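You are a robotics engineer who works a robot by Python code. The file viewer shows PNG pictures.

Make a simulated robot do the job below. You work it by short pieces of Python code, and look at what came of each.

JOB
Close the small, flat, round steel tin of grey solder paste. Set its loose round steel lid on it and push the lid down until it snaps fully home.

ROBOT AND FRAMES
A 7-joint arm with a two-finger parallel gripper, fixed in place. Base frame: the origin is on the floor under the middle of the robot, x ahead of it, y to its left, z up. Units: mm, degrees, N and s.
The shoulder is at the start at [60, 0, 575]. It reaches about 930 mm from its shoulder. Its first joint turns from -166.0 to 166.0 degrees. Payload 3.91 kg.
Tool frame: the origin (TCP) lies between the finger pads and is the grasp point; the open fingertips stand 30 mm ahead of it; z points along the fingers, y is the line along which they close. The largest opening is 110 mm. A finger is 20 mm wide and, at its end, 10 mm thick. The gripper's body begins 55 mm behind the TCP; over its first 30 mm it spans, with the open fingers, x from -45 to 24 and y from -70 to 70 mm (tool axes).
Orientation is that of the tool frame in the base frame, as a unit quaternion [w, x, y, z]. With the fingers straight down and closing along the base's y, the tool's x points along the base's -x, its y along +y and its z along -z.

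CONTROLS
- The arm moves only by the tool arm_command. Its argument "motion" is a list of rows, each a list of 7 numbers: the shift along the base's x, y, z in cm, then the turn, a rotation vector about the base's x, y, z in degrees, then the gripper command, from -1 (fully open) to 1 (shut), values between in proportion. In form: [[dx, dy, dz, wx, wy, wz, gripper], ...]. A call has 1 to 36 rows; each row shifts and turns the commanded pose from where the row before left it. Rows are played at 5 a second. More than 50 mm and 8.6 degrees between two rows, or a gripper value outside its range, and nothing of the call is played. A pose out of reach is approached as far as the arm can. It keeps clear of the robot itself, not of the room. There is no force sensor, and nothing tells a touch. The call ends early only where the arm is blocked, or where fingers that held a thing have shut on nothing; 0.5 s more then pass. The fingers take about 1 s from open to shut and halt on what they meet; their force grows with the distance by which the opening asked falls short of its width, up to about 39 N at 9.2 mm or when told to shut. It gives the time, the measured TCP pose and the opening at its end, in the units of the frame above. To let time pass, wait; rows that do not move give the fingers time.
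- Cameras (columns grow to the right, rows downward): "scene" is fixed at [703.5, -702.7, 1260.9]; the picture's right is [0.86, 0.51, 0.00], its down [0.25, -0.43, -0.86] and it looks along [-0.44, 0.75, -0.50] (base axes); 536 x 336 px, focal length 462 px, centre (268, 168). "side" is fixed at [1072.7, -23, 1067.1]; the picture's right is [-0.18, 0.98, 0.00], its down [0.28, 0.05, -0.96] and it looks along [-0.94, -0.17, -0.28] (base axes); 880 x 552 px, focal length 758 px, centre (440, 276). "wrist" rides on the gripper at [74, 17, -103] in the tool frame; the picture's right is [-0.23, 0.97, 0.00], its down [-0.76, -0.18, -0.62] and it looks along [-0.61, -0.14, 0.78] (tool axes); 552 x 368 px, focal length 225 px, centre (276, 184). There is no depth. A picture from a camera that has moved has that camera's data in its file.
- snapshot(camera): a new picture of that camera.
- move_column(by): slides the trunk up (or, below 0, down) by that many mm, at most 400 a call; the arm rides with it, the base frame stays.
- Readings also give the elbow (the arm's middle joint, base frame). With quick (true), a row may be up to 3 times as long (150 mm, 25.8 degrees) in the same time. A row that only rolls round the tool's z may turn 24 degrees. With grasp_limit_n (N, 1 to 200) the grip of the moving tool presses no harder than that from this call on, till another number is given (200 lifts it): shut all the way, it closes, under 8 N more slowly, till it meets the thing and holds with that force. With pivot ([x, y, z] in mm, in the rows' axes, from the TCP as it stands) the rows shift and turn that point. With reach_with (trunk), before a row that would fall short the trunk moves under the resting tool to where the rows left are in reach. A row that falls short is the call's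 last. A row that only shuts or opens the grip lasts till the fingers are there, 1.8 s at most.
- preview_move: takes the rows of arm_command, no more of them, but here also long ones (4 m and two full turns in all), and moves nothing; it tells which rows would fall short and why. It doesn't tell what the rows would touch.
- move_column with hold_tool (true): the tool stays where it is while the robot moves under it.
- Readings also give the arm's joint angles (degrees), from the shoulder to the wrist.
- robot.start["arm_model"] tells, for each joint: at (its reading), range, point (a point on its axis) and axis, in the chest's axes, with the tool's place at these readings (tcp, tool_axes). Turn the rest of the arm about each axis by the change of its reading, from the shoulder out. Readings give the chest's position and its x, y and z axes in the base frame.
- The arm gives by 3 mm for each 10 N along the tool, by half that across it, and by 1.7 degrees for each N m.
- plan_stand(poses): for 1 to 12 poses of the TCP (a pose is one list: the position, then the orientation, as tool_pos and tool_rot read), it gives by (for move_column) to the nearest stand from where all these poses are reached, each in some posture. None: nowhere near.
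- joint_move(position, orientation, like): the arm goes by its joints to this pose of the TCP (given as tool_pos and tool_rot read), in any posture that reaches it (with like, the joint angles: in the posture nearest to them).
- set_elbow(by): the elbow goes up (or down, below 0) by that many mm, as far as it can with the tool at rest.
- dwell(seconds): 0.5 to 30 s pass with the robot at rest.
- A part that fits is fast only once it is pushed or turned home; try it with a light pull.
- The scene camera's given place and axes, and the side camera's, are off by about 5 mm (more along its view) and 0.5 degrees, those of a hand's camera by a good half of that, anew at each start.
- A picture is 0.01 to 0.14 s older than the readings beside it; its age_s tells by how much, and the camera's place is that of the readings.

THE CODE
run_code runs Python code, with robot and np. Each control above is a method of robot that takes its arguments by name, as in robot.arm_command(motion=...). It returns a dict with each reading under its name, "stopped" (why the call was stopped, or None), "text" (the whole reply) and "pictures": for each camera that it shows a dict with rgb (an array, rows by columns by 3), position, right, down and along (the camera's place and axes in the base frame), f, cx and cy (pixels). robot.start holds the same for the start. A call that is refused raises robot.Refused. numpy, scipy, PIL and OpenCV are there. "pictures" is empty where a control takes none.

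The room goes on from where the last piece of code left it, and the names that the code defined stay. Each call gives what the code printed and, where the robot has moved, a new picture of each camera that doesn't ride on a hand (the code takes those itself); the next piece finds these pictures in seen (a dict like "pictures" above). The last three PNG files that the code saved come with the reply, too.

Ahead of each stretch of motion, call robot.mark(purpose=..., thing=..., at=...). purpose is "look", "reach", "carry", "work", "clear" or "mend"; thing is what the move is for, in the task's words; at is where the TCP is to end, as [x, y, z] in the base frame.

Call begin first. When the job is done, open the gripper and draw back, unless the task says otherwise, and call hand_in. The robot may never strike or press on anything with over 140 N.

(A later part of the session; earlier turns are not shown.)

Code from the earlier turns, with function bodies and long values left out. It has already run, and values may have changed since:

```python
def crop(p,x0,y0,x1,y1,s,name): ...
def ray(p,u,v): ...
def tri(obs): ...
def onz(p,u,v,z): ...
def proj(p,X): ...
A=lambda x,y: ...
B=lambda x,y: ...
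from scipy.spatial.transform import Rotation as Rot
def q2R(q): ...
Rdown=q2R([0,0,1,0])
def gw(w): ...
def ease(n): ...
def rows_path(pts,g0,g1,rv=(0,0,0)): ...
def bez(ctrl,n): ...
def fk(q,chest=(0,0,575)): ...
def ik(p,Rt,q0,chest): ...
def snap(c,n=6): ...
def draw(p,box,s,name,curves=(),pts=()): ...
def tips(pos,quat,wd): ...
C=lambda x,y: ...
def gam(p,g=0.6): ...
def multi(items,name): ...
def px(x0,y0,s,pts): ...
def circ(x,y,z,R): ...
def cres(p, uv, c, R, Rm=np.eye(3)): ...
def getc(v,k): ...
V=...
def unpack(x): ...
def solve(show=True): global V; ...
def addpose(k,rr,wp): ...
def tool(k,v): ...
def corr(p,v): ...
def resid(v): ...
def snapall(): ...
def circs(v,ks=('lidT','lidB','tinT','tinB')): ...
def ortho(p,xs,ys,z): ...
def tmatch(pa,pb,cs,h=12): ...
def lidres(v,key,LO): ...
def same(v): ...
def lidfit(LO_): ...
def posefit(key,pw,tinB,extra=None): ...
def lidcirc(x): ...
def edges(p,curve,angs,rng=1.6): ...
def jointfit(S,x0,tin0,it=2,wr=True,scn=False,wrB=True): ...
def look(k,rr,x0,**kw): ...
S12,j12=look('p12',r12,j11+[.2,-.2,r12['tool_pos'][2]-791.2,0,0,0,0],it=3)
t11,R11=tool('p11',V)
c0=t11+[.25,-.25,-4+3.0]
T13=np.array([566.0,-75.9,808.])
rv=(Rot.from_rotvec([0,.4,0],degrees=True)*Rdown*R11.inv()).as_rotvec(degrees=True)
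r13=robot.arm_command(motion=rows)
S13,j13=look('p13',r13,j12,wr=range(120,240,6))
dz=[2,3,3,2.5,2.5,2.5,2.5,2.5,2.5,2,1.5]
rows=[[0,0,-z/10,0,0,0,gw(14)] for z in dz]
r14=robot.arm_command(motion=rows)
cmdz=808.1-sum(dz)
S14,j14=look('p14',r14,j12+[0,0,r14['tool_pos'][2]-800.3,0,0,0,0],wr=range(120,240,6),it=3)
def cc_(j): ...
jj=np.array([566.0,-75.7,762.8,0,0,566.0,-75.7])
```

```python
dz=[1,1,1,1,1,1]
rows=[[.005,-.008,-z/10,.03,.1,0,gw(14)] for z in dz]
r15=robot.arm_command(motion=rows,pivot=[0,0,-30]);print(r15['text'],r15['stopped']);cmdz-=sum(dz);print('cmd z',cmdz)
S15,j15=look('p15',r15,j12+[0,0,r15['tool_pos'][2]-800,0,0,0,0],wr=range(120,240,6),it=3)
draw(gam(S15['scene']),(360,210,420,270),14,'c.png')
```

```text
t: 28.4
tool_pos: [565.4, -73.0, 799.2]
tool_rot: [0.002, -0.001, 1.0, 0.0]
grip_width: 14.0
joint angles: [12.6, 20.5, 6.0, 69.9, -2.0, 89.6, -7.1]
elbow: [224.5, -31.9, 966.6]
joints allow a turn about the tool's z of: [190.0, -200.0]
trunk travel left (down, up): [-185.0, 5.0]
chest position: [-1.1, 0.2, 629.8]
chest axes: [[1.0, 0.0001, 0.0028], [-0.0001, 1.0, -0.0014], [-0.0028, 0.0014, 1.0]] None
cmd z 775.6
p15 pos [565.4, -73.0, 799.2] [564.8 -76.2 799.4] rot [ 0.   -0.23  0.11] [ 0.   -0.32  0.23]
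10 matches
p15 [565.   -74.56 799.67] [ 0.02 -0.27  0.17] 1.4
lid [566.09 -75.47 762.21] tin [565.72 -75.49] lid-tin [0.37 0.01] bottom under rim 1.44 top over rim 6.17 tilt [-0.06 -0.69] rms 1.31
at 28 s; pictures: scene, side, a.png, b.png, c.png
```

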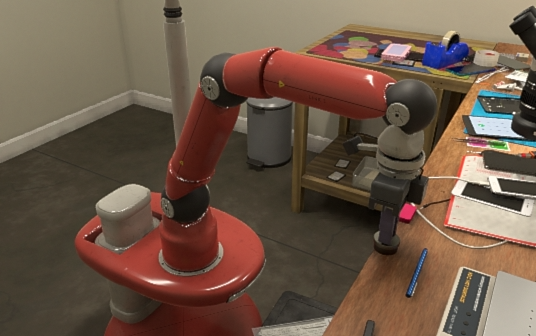

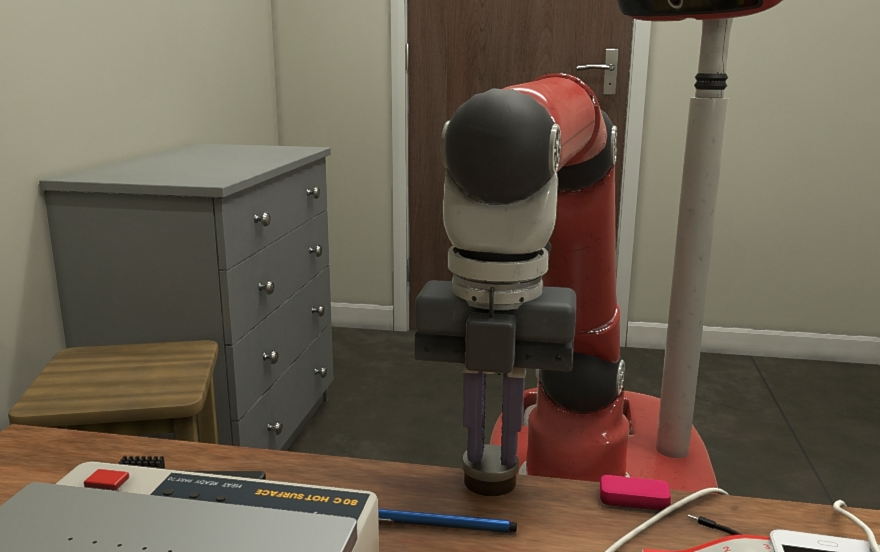

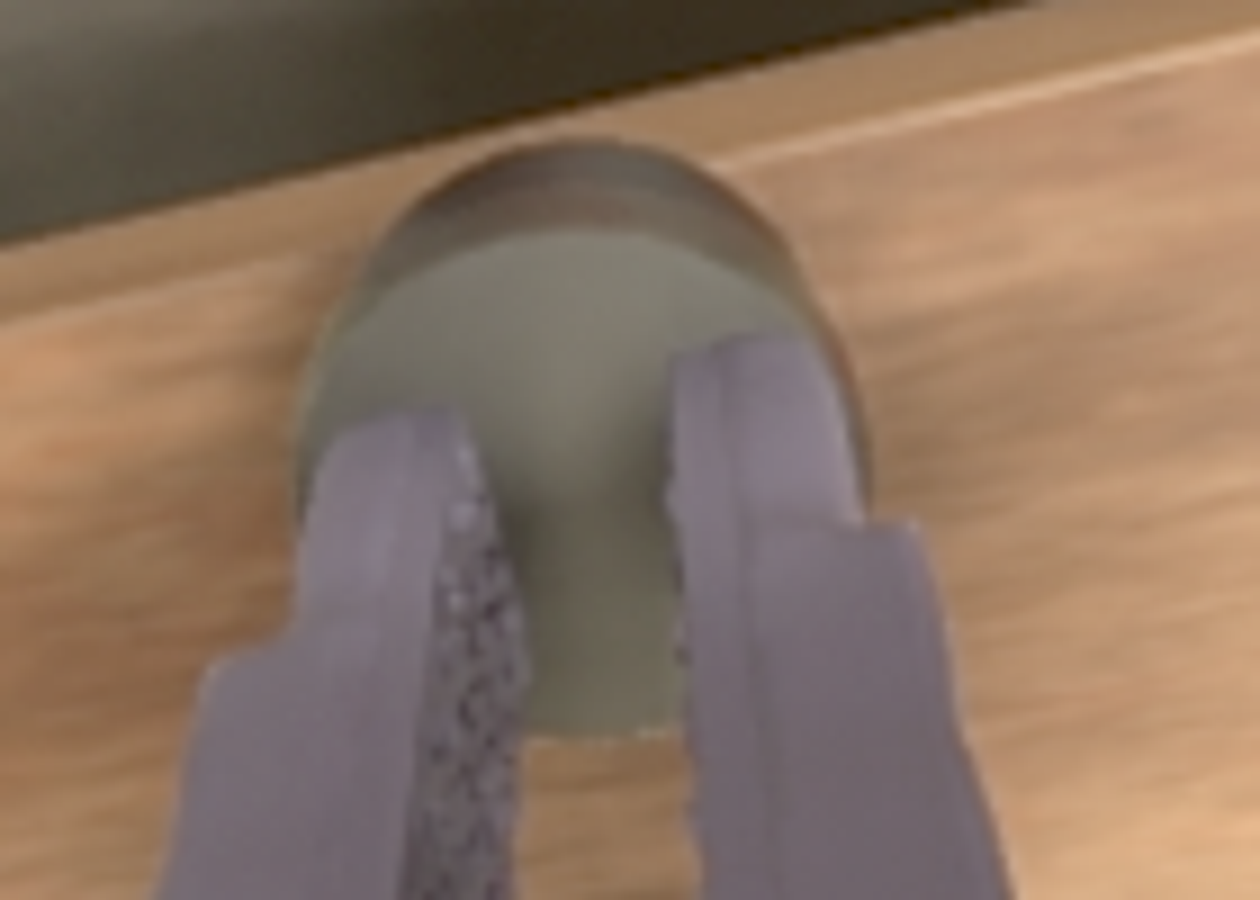

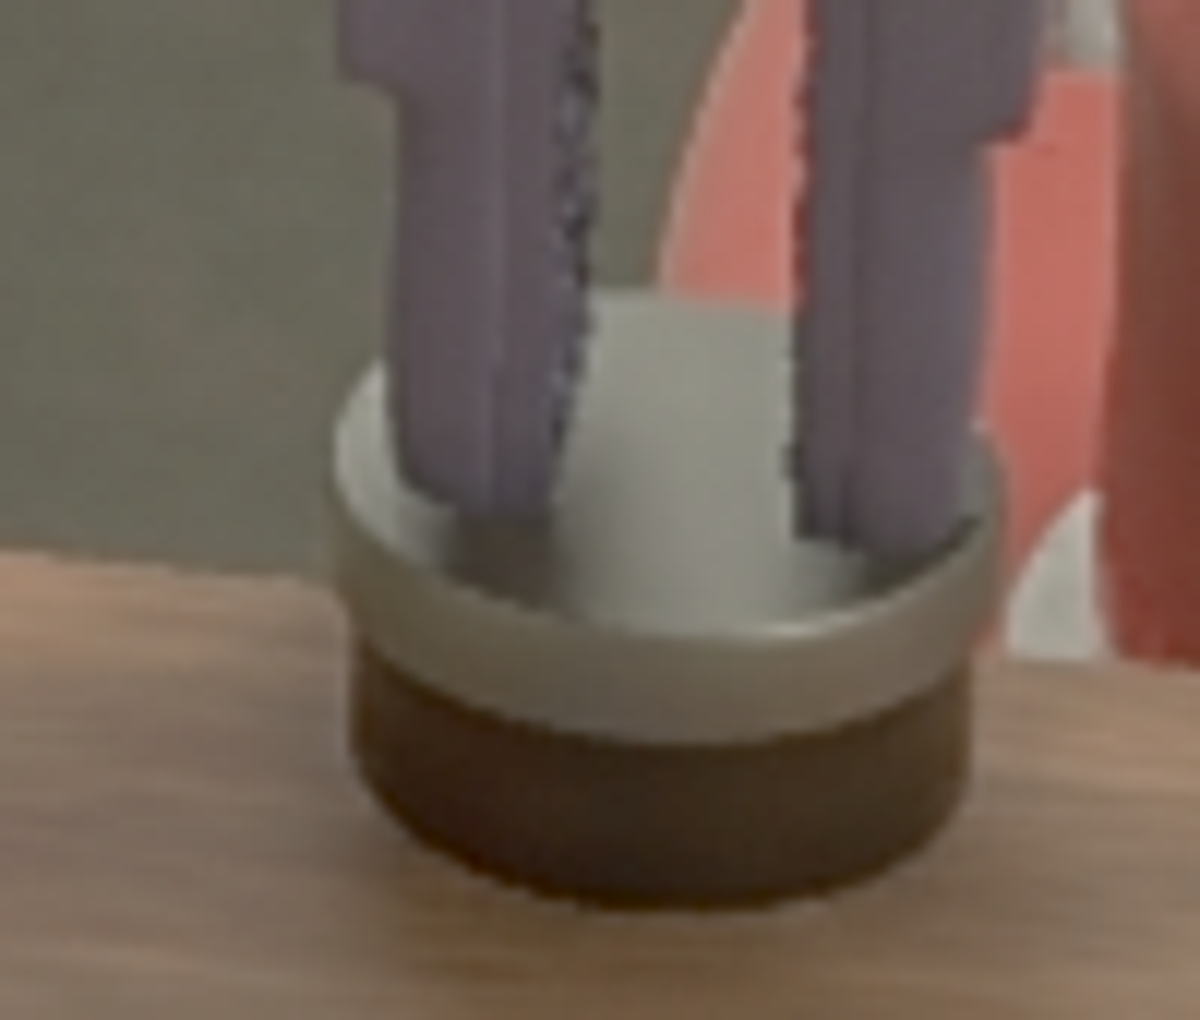

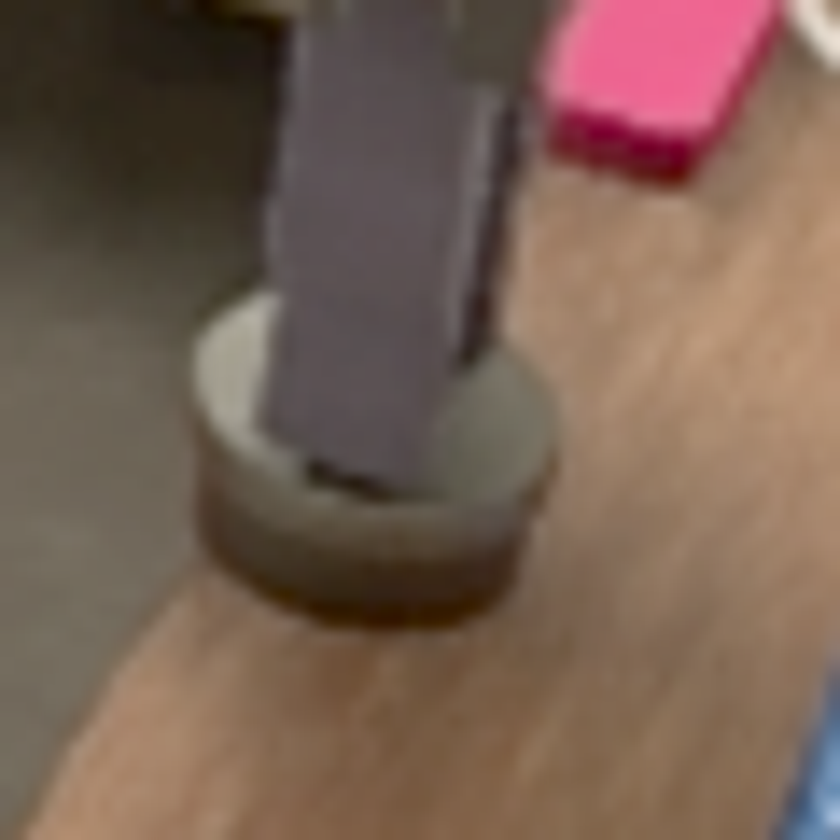

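```python
robot.mark(purpose="mend",thing="round steel lid",at=[566,-75.7,806])
dz=[2,4,5,5,5,4,3,2.4]
rows=[[-.004,0,z/10,-.02,-.125,-.02,gw(14)] for z in dz]
rows[-1][6]=gw(20)
rows+=[[0,0,0,0,0,0,gw(57)]]
r16=robot.arm_command(motion=rows,pivot=[0,0,-30]);print(r16['text'],r16['stopped']);cmdz+=sum(dz);print('cmd z',cmdz)
S16,j16=look('p16',r16,j13,it=3)
draw(gam(S16['scene']),(360,210,420,270),14,'c.png')
```

```text
t: 30.5
tool_pos: [566.1, -75.4, 807.0]
tool_rot: [-0.006, -0.001, 1.0, 0.002]
grip_width: 57.1
joint angles: [12.5, 20.7, 5.9, 68.0, -1.9, 91.9, -7.2]
elbow: [224.6, -34.2, 967.6]
joints allow a turn about the tool's z of: [190.0, -200.0]
trunk travel left (down, up): [-185.0, 5.0]
chest position: [1.4, -0.2, 629.9]
chest axes: [[1.0, 0.0, -0.0023], [0.0, 1.0, -0.0006], [0.0023, 0.0006, 1.0]] None
cmd z 806.0
p16 pos [566.1, -75.4, 807.0] [567.9 -75.8 806.3] rot [0.23 0.69 0.11] [0.19 0.44 0.24]
8 matches
p16 [566.76 -75.2  806.93] [0.21 0.57 0.18] 0.6
lid [567.88 -76.06 762.82] tin [567.01 -75.62] lid-tin [ 0.87 -0.44] bottom under rim 0.83 top over rim 6.78 tilt [-0.61 -0.42] rms 1.38
at 31 s; pictures: scene, side, a.png, b.png, c.png
```

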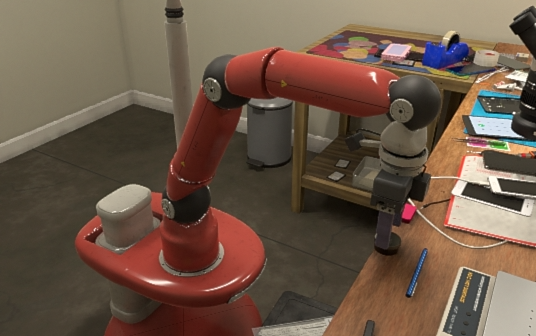

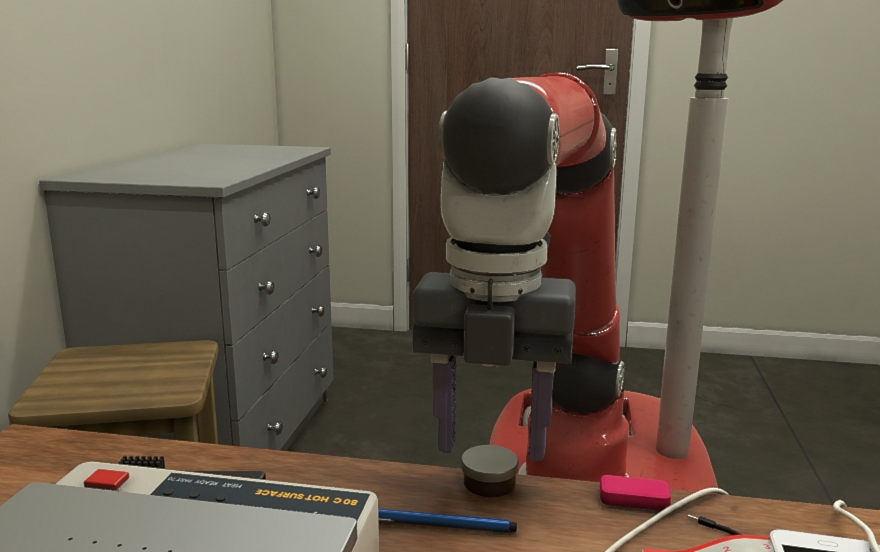

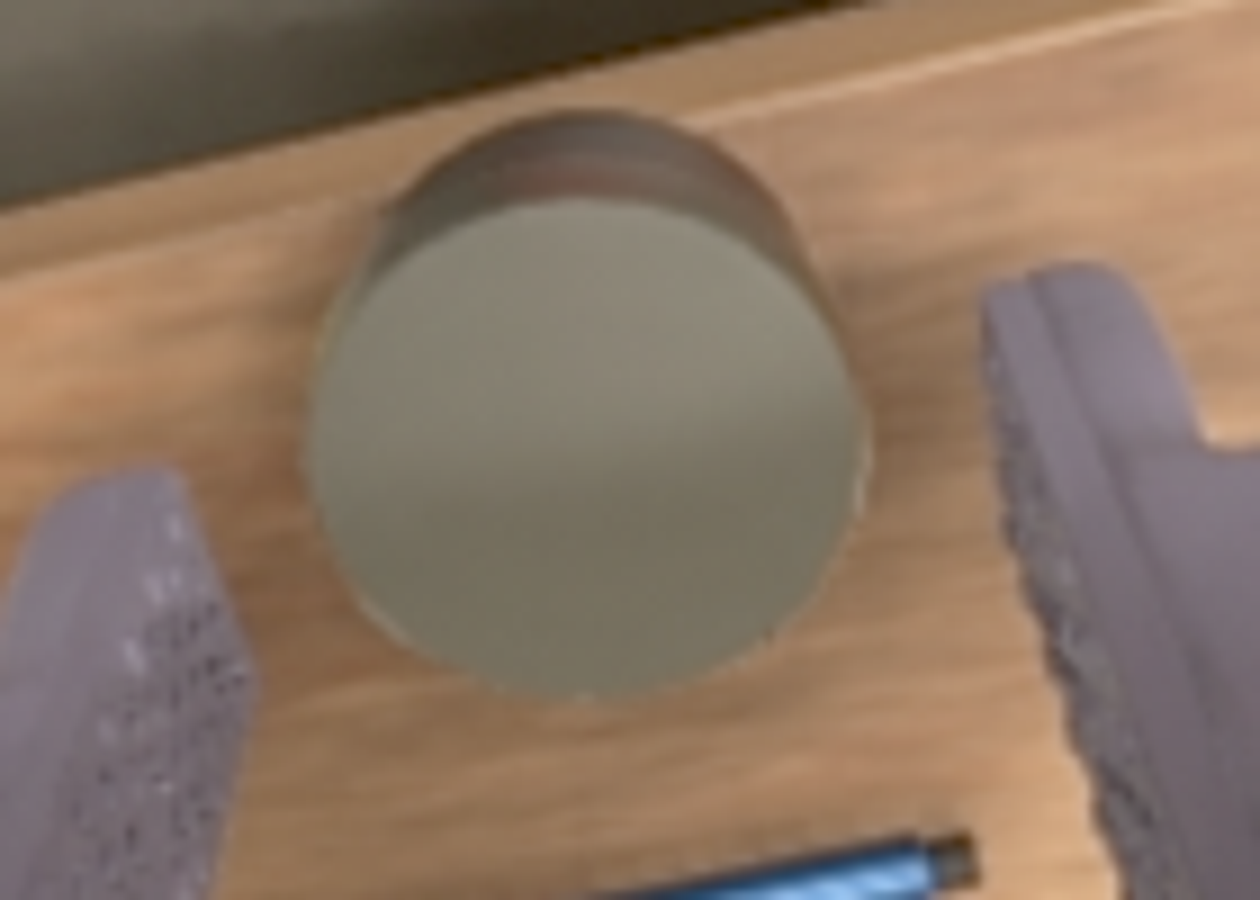

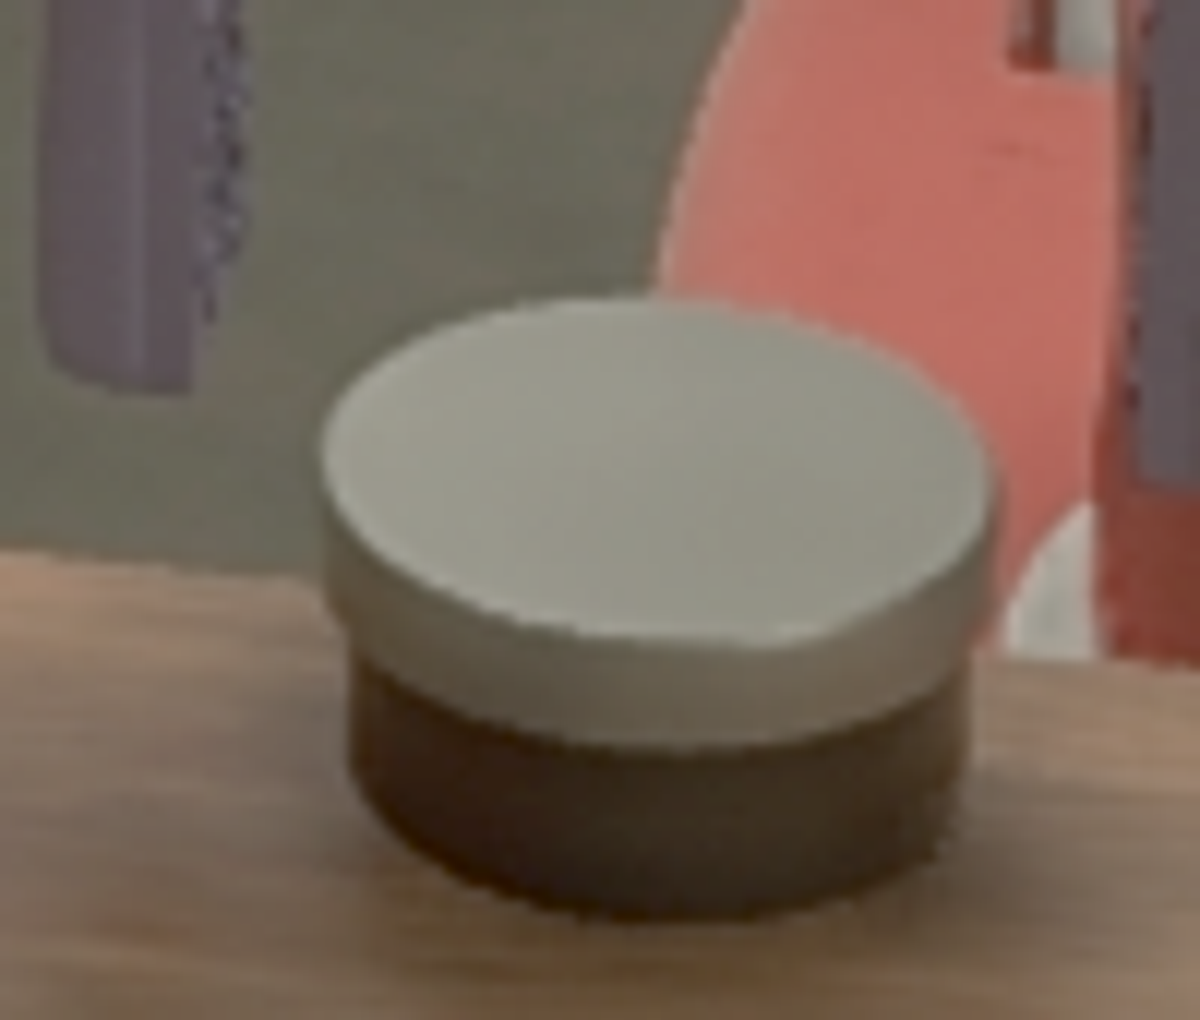

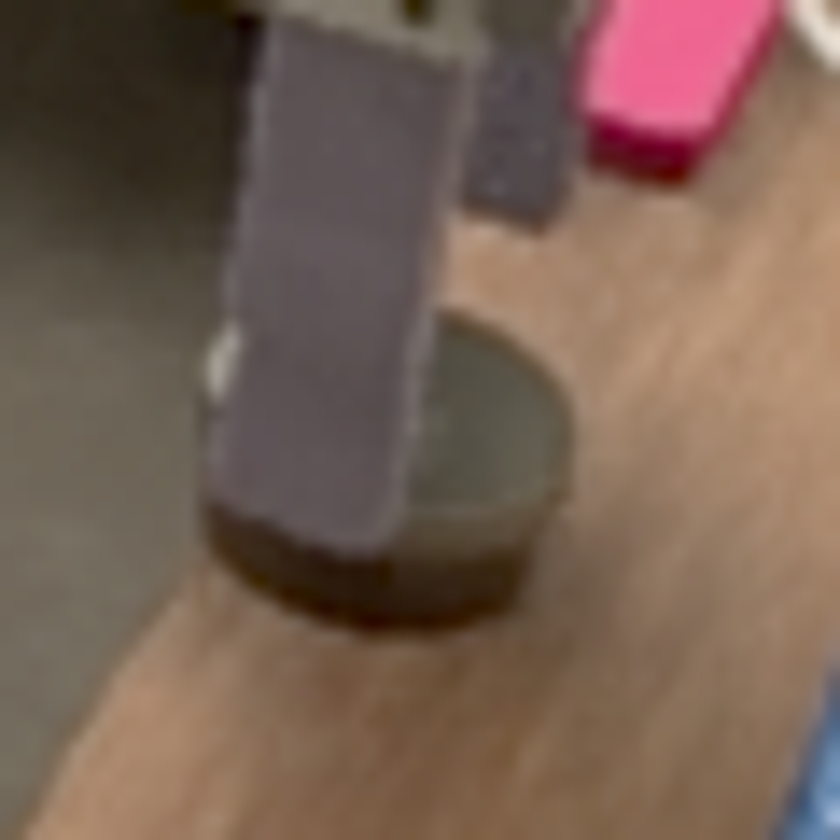

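```python
t16,R16=tool('p16',V)
T17=np.array([567.8,-76.0,792.3])
robot.mark(purpose="mend",thing="round steel lid",at=T17.tolist())
Rz=lambda a:Rot.from_rotvec([0,0,a],degrees=True)
rv=(Rot.from_rotvec([0,.15,0],degrees=True)*Rz(20)*Rdown*R16.inv()).as_rotvec(degrees=True);print(rv)
rows=rows_path(bez([t16,T17],6),gw(57),gw(57),rv)+[[0,0,0,0,0,0,gw(57)],[0,0,0,0,0,0,1]]
r17=robot.arm_command(motion=rows,grasp_limit_n=25);print(r17['text'],r17['stopped'])
S17,j17=look('p17',r17,j16,it=3)
draw(gam(S17['scene']),(360,210,420,270),14,'c.png')
```

```text
[-0.08413723 -0.44801516 19.81920502]
t: 33.0
tool_pos: [567.9, -75.5, 791.9]
tool_rot: [0.001, -0.17, 0.985, 0.001]
grip_width: 44.5
joint angles: [14.8, 20.2, 8.8, 71.4, -2.8, 88.4, -26.1]
elbow: [220.1, -36.0, 970.7]
joints allow a turn about the tool's z of: [210.0, -180.0]
trunk travel left (down, up): [-185.0, 5.0]
chest position: [1.2, -0.3, 630.0]
chest axes: [[1.0, 0.0, -0.0021], [0.0, 1.0, -0.0006], [0.0021, 0.0006, 1.0]] None
p17 pos [567.9, -75.5, 791.9] [566.4 -75.2 792.2] rot [ 0.12 -0.12 19.58] [ 0.22 -0.27 19.71]
7 matches
p17 [567.11 -76.   792.03] [ 0.16 -0.2  19.66] 0.9
lid [567.51 -75.84 762.82] tin [566.99 -75.5 ] lid-tin [ 0.52 -0.34] bottom under rim 0.83 top over rim 6.78 tilt [-0.57 -0.71] rms 1.21
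at 33 s; pictures: scene, side, a.png, b.png, c.png
```

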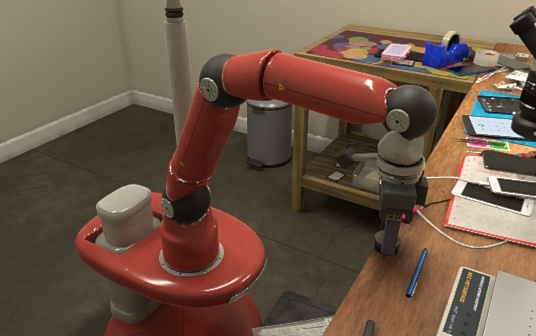

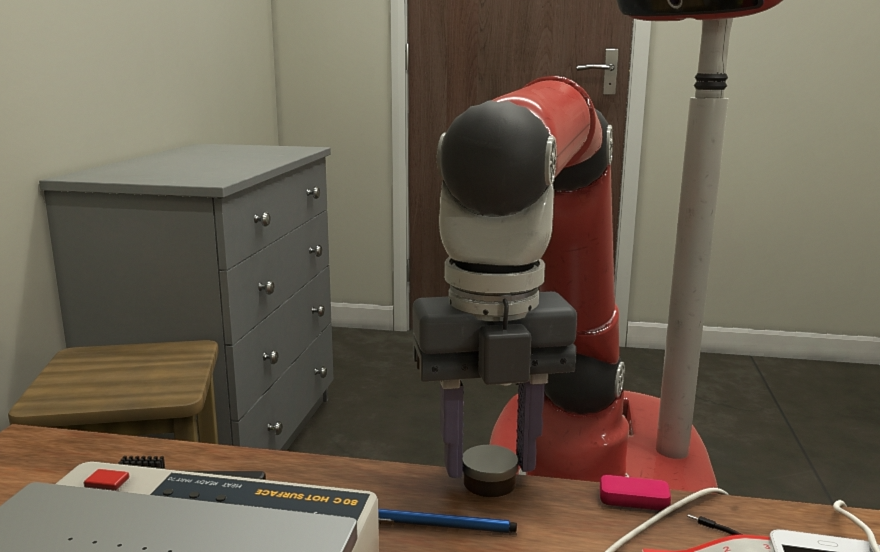

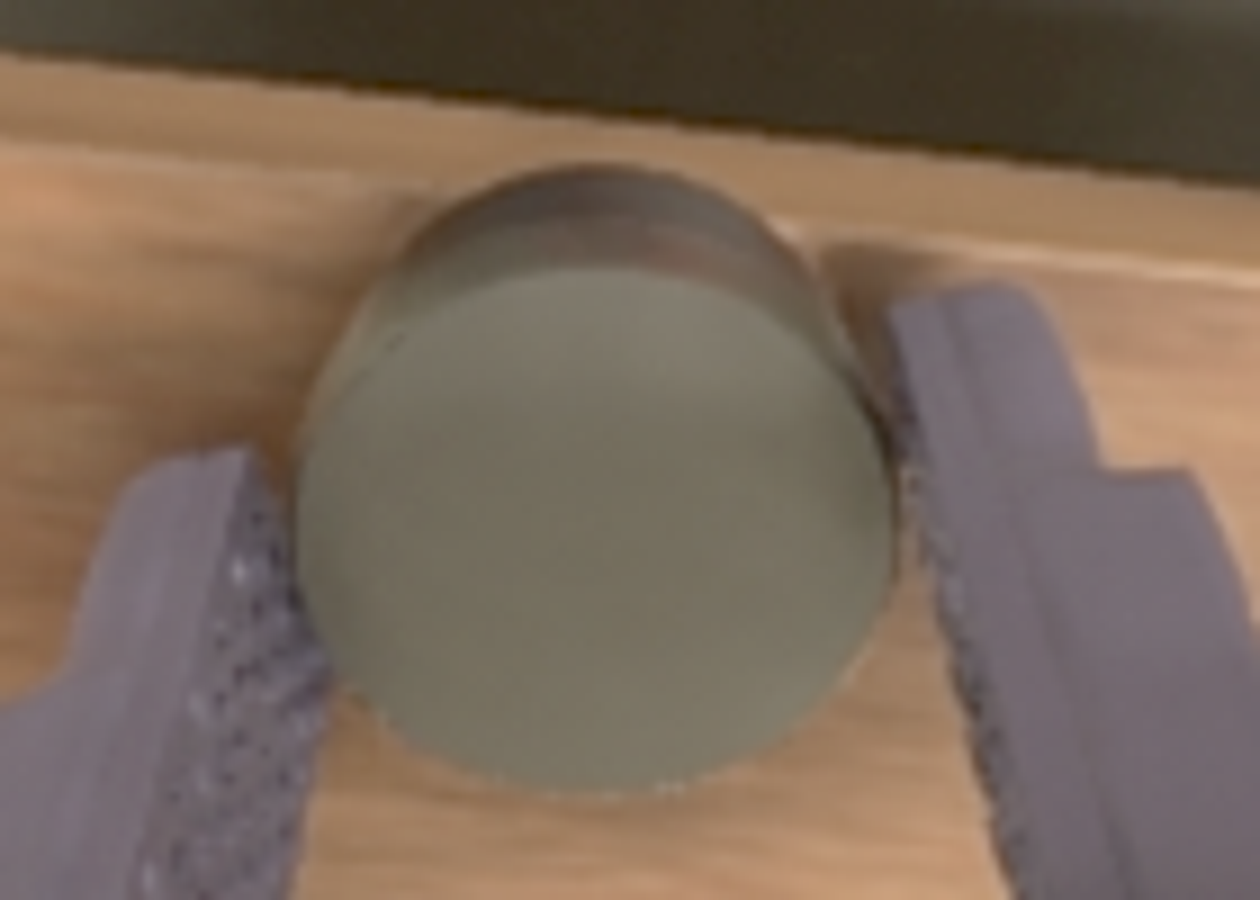

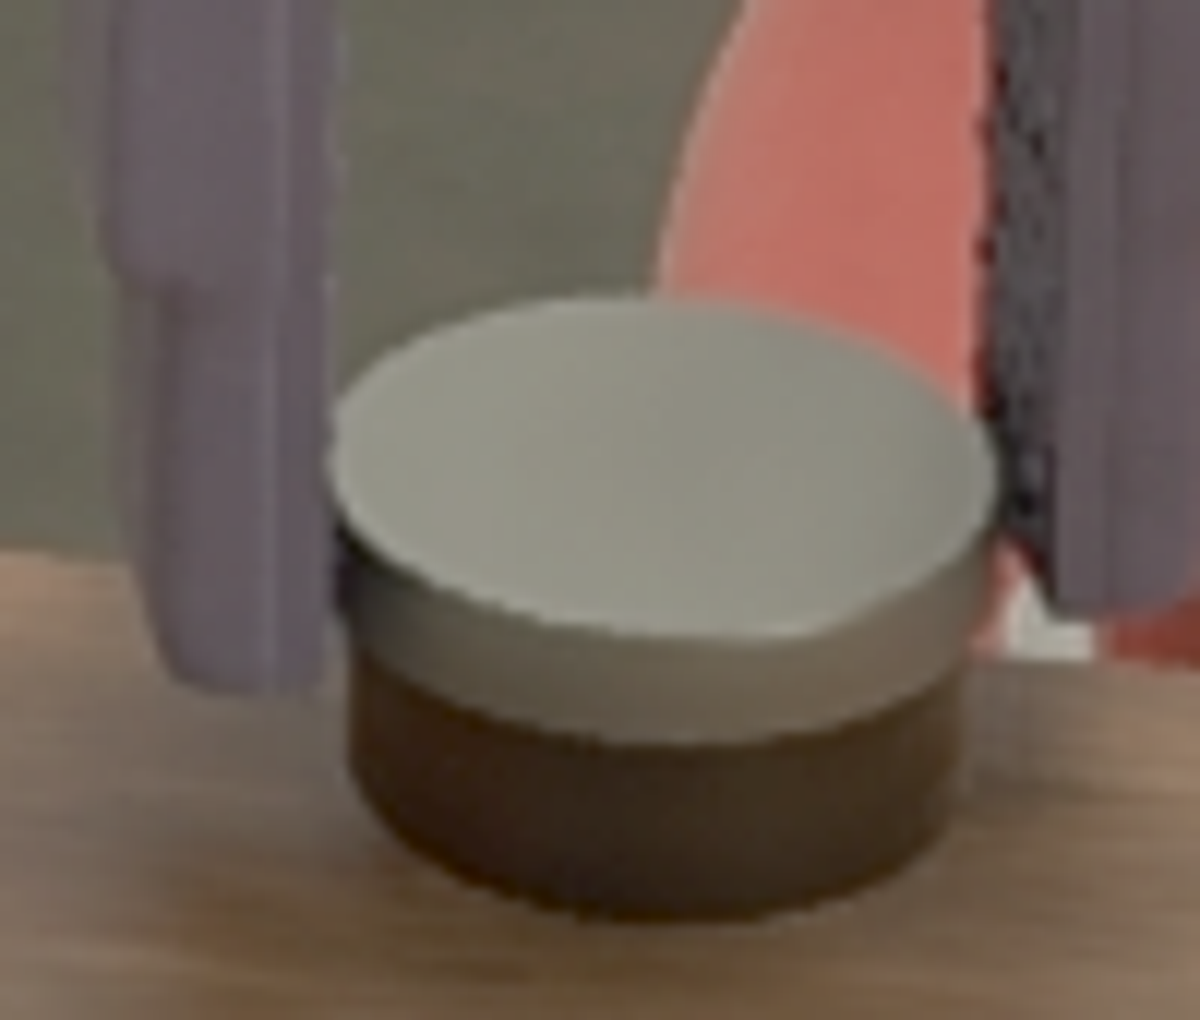

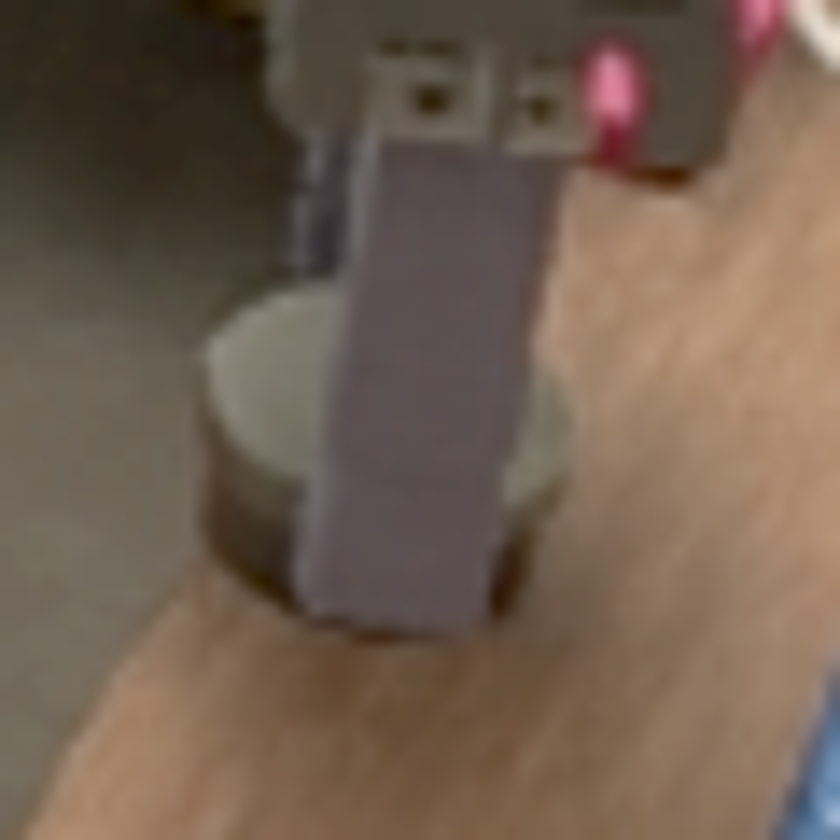

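```python
t17,R17=tool('p17',V)
robot.mark(purpose="mend",thing="round steel lid",at=(t17+[-.55,.4,2]).round(1).tolist())
dz=[1.5,3.5,4.5,2.5,-2,-3.5,-3,-1.5]
fr=[0,.1,.2,.25,.25,.15,.05,0]
rows=[[-.055*f,.04*f,z/10,0,.25*f,-8*f,1] for z,f in zip(dz,fr)]
r18=robot.arm_command(motion=rows,grasp_limit_n=200);print(r18['text'],r18['stopped'])
S18,j18=look('p18',r18,j17+[-.5,.4,2,0,0,0,0],it=3)
draw(gam(S18['scene']),(360,210,420,270),14,'c.png')
```

```text
t: 34.9
tool_pos: [566.9, -76.1, 794.0]
tool_rot: [-0.003, -0.102, 0.995, 0.0]
grip_width: 44.4
joint angles: [13.6, 20.5, 7.5, 70.4, -2.7, 89.3, -18.4]
elbow: [221.6, -29.5, 968.4]
joints allow a turn about the tool's z of: [200.0, -160.0]
trunk travel left (down, up): [-185.0, 5.0]
chest position: [1.3, -0.2, 629.9]
chest axes: [[1.0, 0.0, -0.0023], [0.0, 1.0, -0.0006], [0.0023, 0.0006, 1.0]] None
p18 pos [566.9, -76.1, 794.0] [567.5 -75.1 793.7] rot [ 0.    0.34 11.71] [-0.06  0.18 11.95]
7 matches
p18 [567.92 -75.89 794.12] [-0.05  0.25 11.87] 1.0
lid [568.11 -75.66 765.12] tin [566.94 -75.66] lid-tin [ 1.17 -0.  ] bottom under rim -1.48 top over rim 9.08 tilt [-0.66 -0.06] rms 1.54
at 35 s; pictures: scene, side, a.png, b.png, c.png
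```

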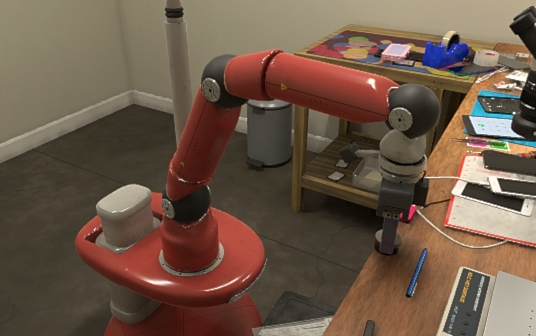

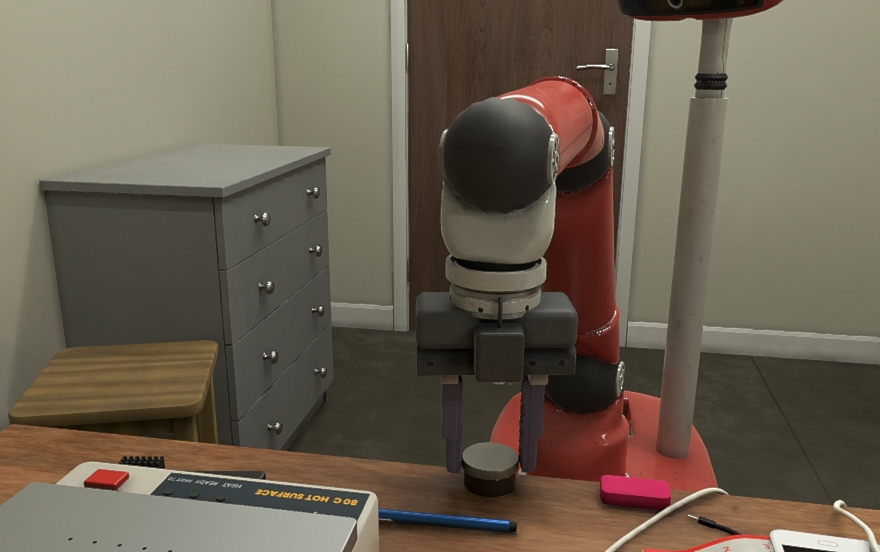

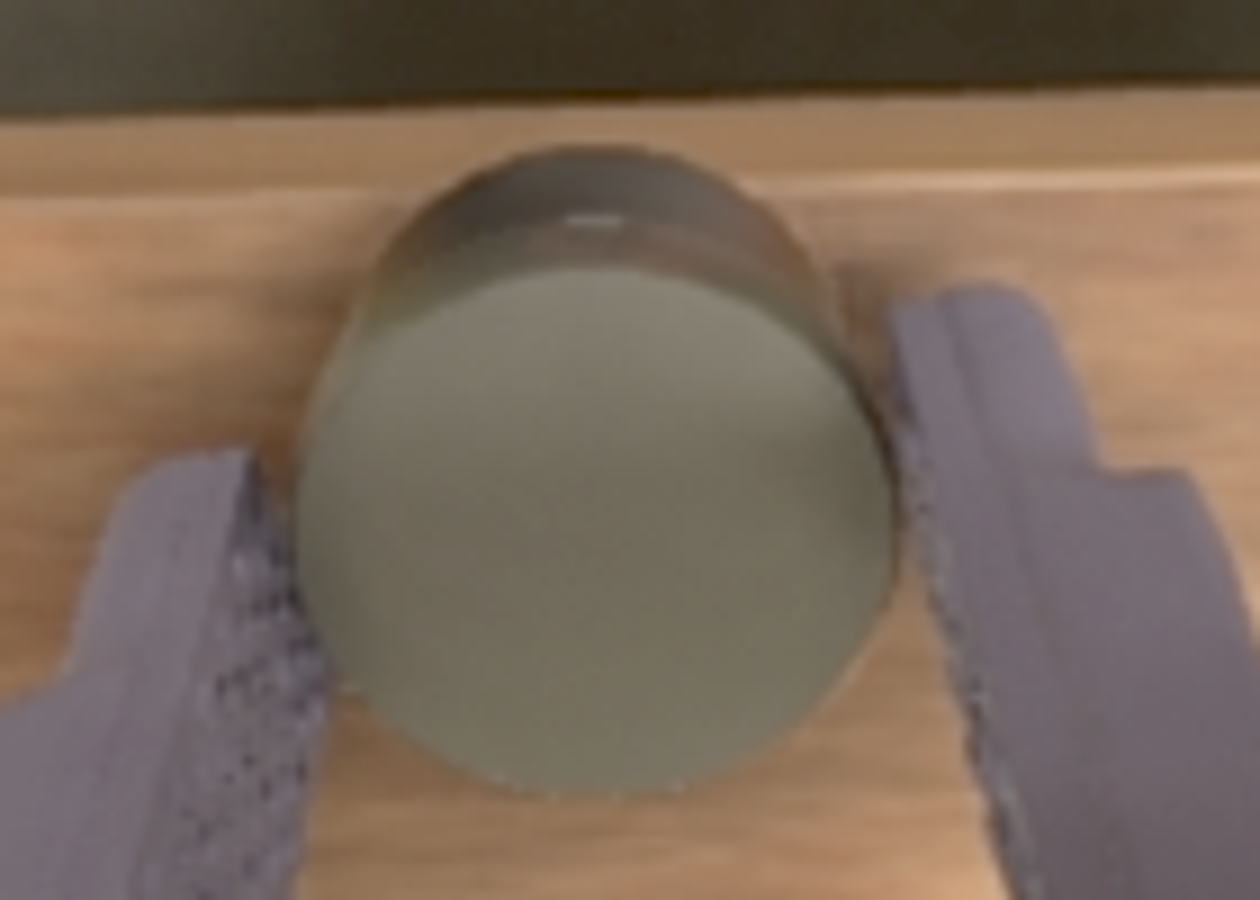

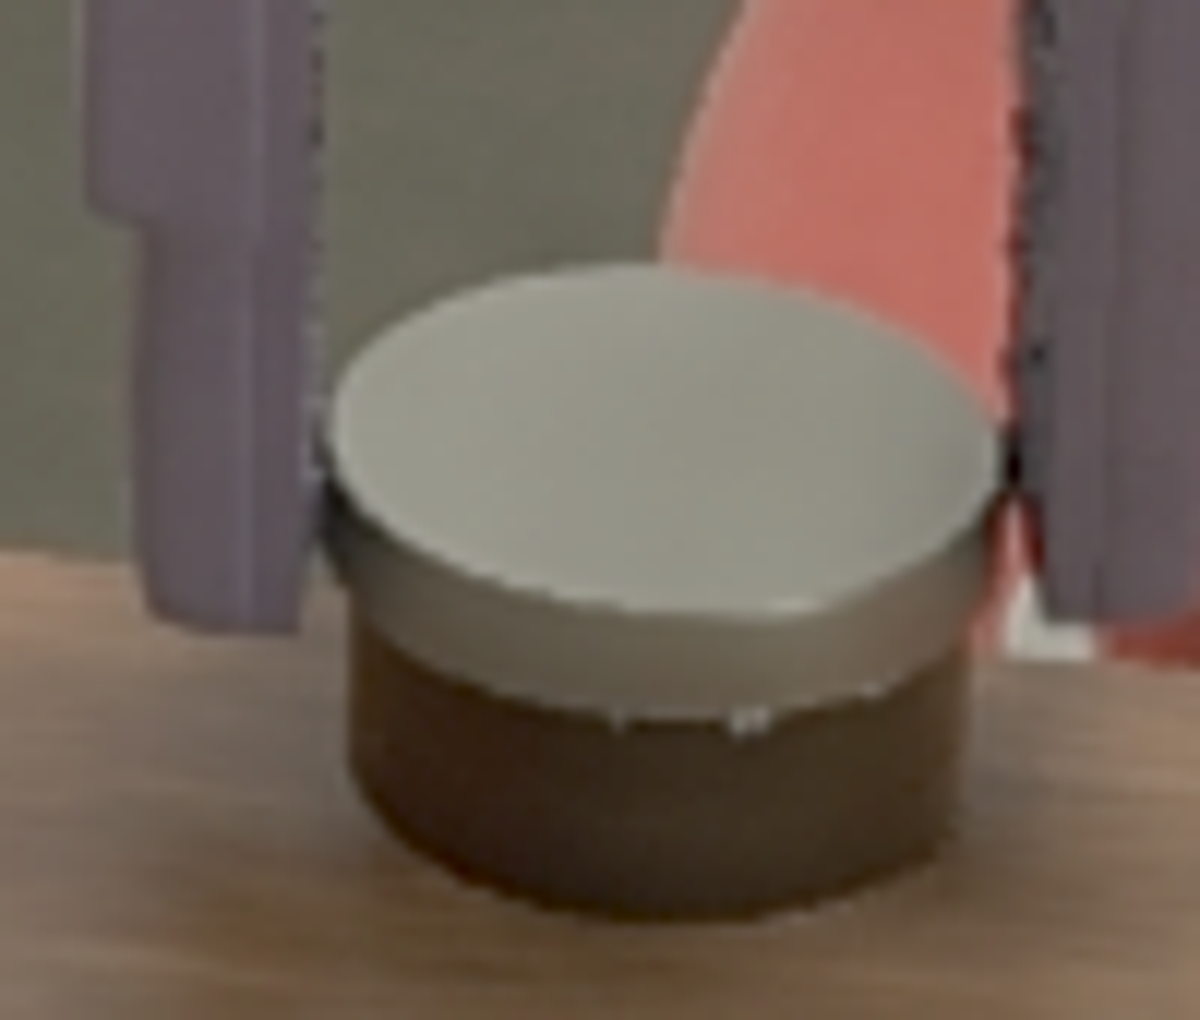

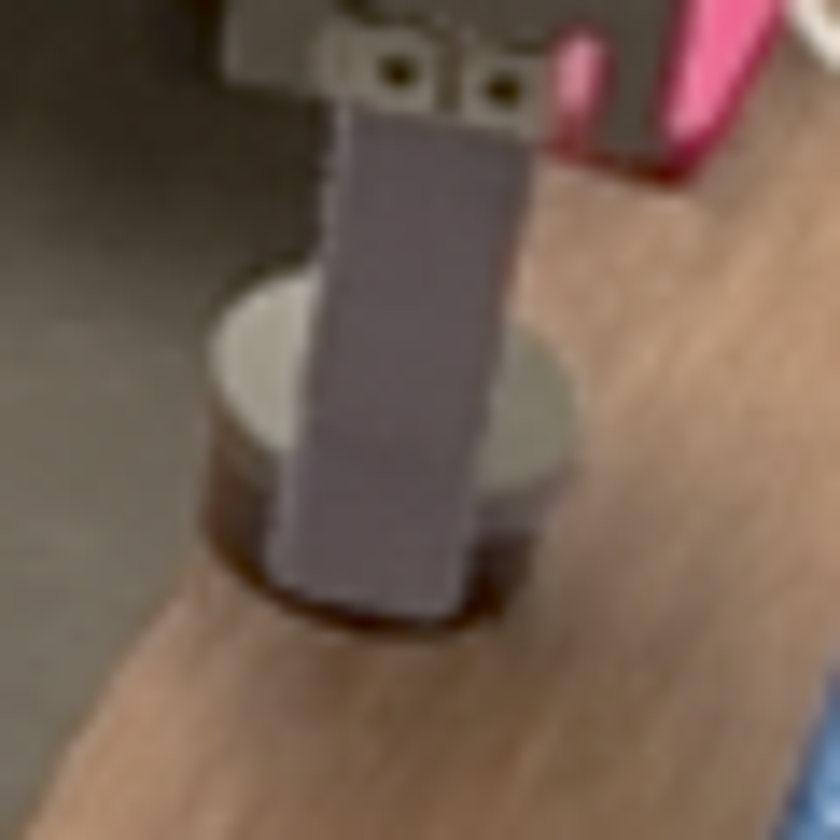

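```python
rows=[[-.08,0,-.06,.1,0,0,1],[-.06,0,-.09,.1,0,0,1]]
r19=robot.arm_command(motion=rows,pivot=[0,0,-29]);print(r19['text'],r19['stopped'])
S19,j19=look('p19',r19,j18+[-1.2,0,-1.5,0,0,0,0],it=3)
```

```text
t: 35.7
tool_pos: [565.6, -76.2, 793.0]
tool_rot: [0.0, -0.103, 0.995, 0.001]
grip_width: 44.4
joint angles: [13.9, 20.0, 7.5, 71.6, -2.4, 88.5, -18.6]
elbow: [220.7, -37.2, 970.0]
joints allow a turn about the tool's z of: [200.0, -160.0]
trunk travel left (down, up): [-185.0, 5.0]
chest position: [1.3, -0.2, 629.9]
chest axes: [[1.0, 0.0, -0.0022], [0.0, 1.0, -0.0006], [0.0022, 0.0006, 1.0]] None
p19 pos [565.6, -76.2, 793.0] [565.7 -75.9 792.3] rot [ 0.11  0.   11.82] [ 0.15 -0.13 11.88]
7 matches
p19 [565.84 -76.17 792.2 ] [ 0.16 -0.07 11.86] 0.7
lid [566.23 -76.   762.92] tin [566.97 -75.44] lid-tin [-0.74 -0.57] bottom under rim 0.72 top over rim 6.88 tilt [-0.25 -0.37] rms 1.28
at 36 s; pictures: scene, side, a.png, b.png
```

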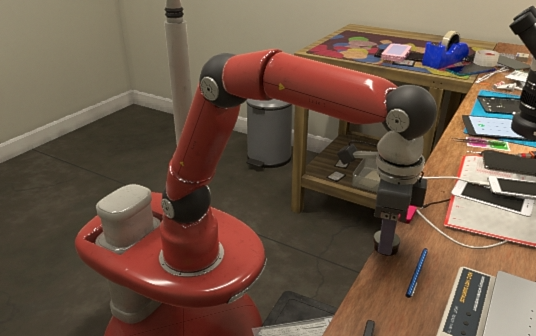

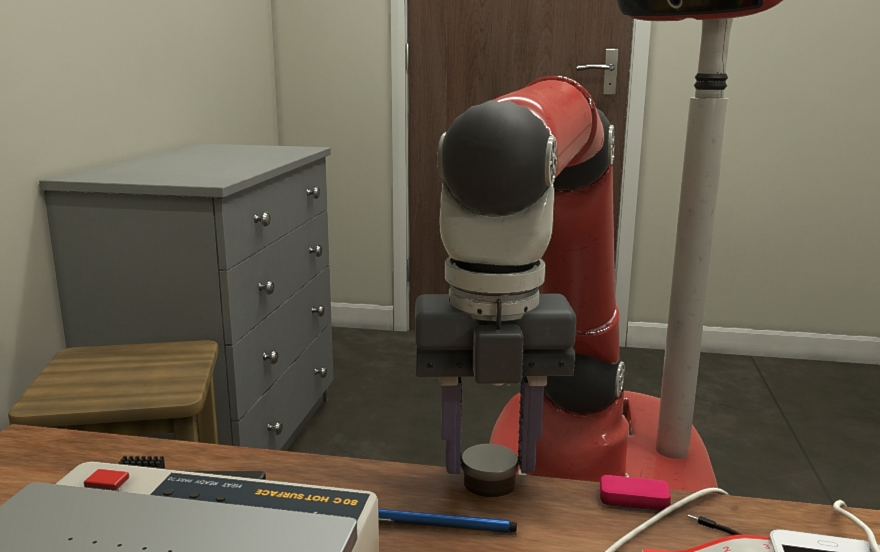

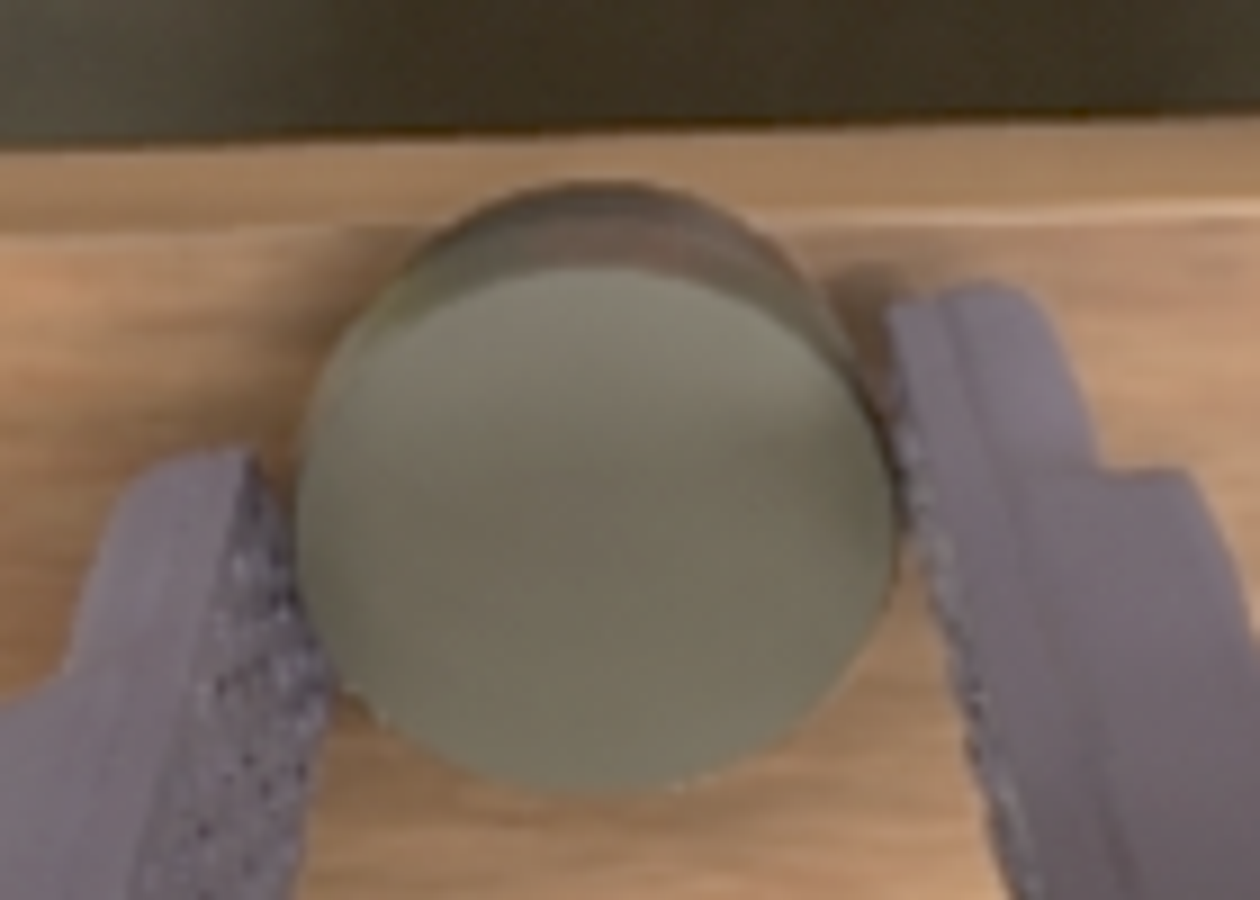

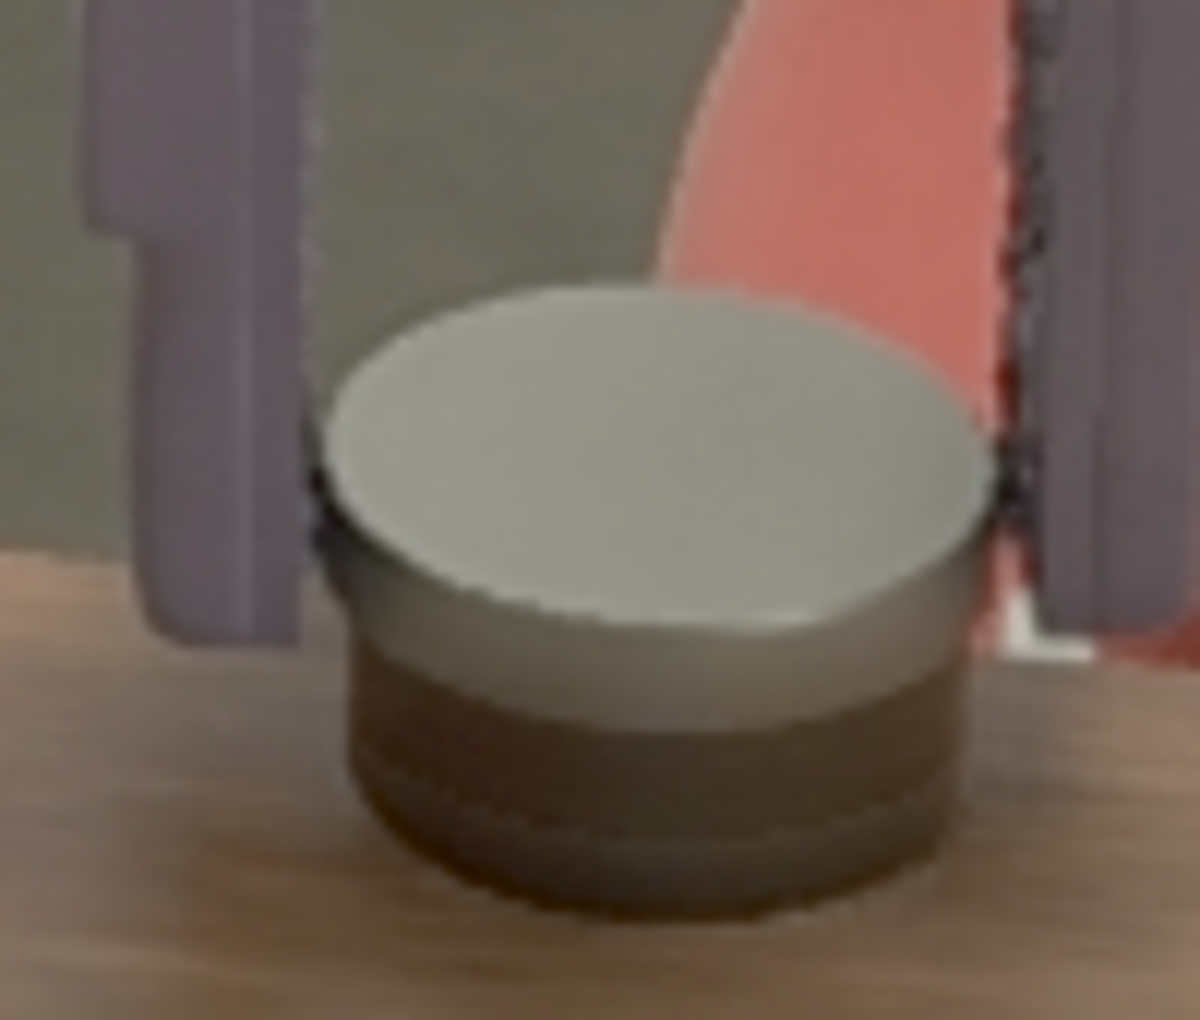

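```python
rows=[[.035,.035,.02,0,0,0,1],[.03,.035,.0,0,0,0,1]]
r20=robot.arm_command(motion=rows);print(r20['text'],r20['stopped'])
S20,j20=look('p20',r20,j19+[.6,.5,.2,0,0,0,0],it=3)
```

```text
t: 36.2
tool_pos: [565.8, -75.1, 792.6]
tool_rot: [0.0, -0.103, 0.995, 0.001]
grip_width: 44.4
joint angles: [13.8, 20.1, 7.5, 71.3, -2.4, 88.6, -18.5]
elbow: [220.7, -37.2, 970.0]
joints allow a turn about the tool's z of: [200.0, -160.0]
trunk travel left (down, up): [-185.0, 5.0]
chest position: [1.3, -0.2, 629.9]
chest axes: [[1.0, 0.0, -0.0023], [0.0, 1.0, -0.0006], [0.0023, 0.0006, 1.0]] None
p20 pos [565.8, -75.1, 792.6] [567.1 -74.7 792. ] rot [ 0.11  0.   11.82] [ 1.000e-02 -8.000e-02  1.189e+01]
7 matches
p20 [566.77 -75.39 792.34] [ 0.07 -0.05 11.87] 0.8
lid [566.99 -75.18 763.39] tin [566.93 -75.62] lid-tin [0.06 0.44] bottom under rim 0.25 top over rim 7.35 tilt [-0.17 -0.26] rms 1.37
at 36 s; pictures: scene, side, a.png, b.png
```

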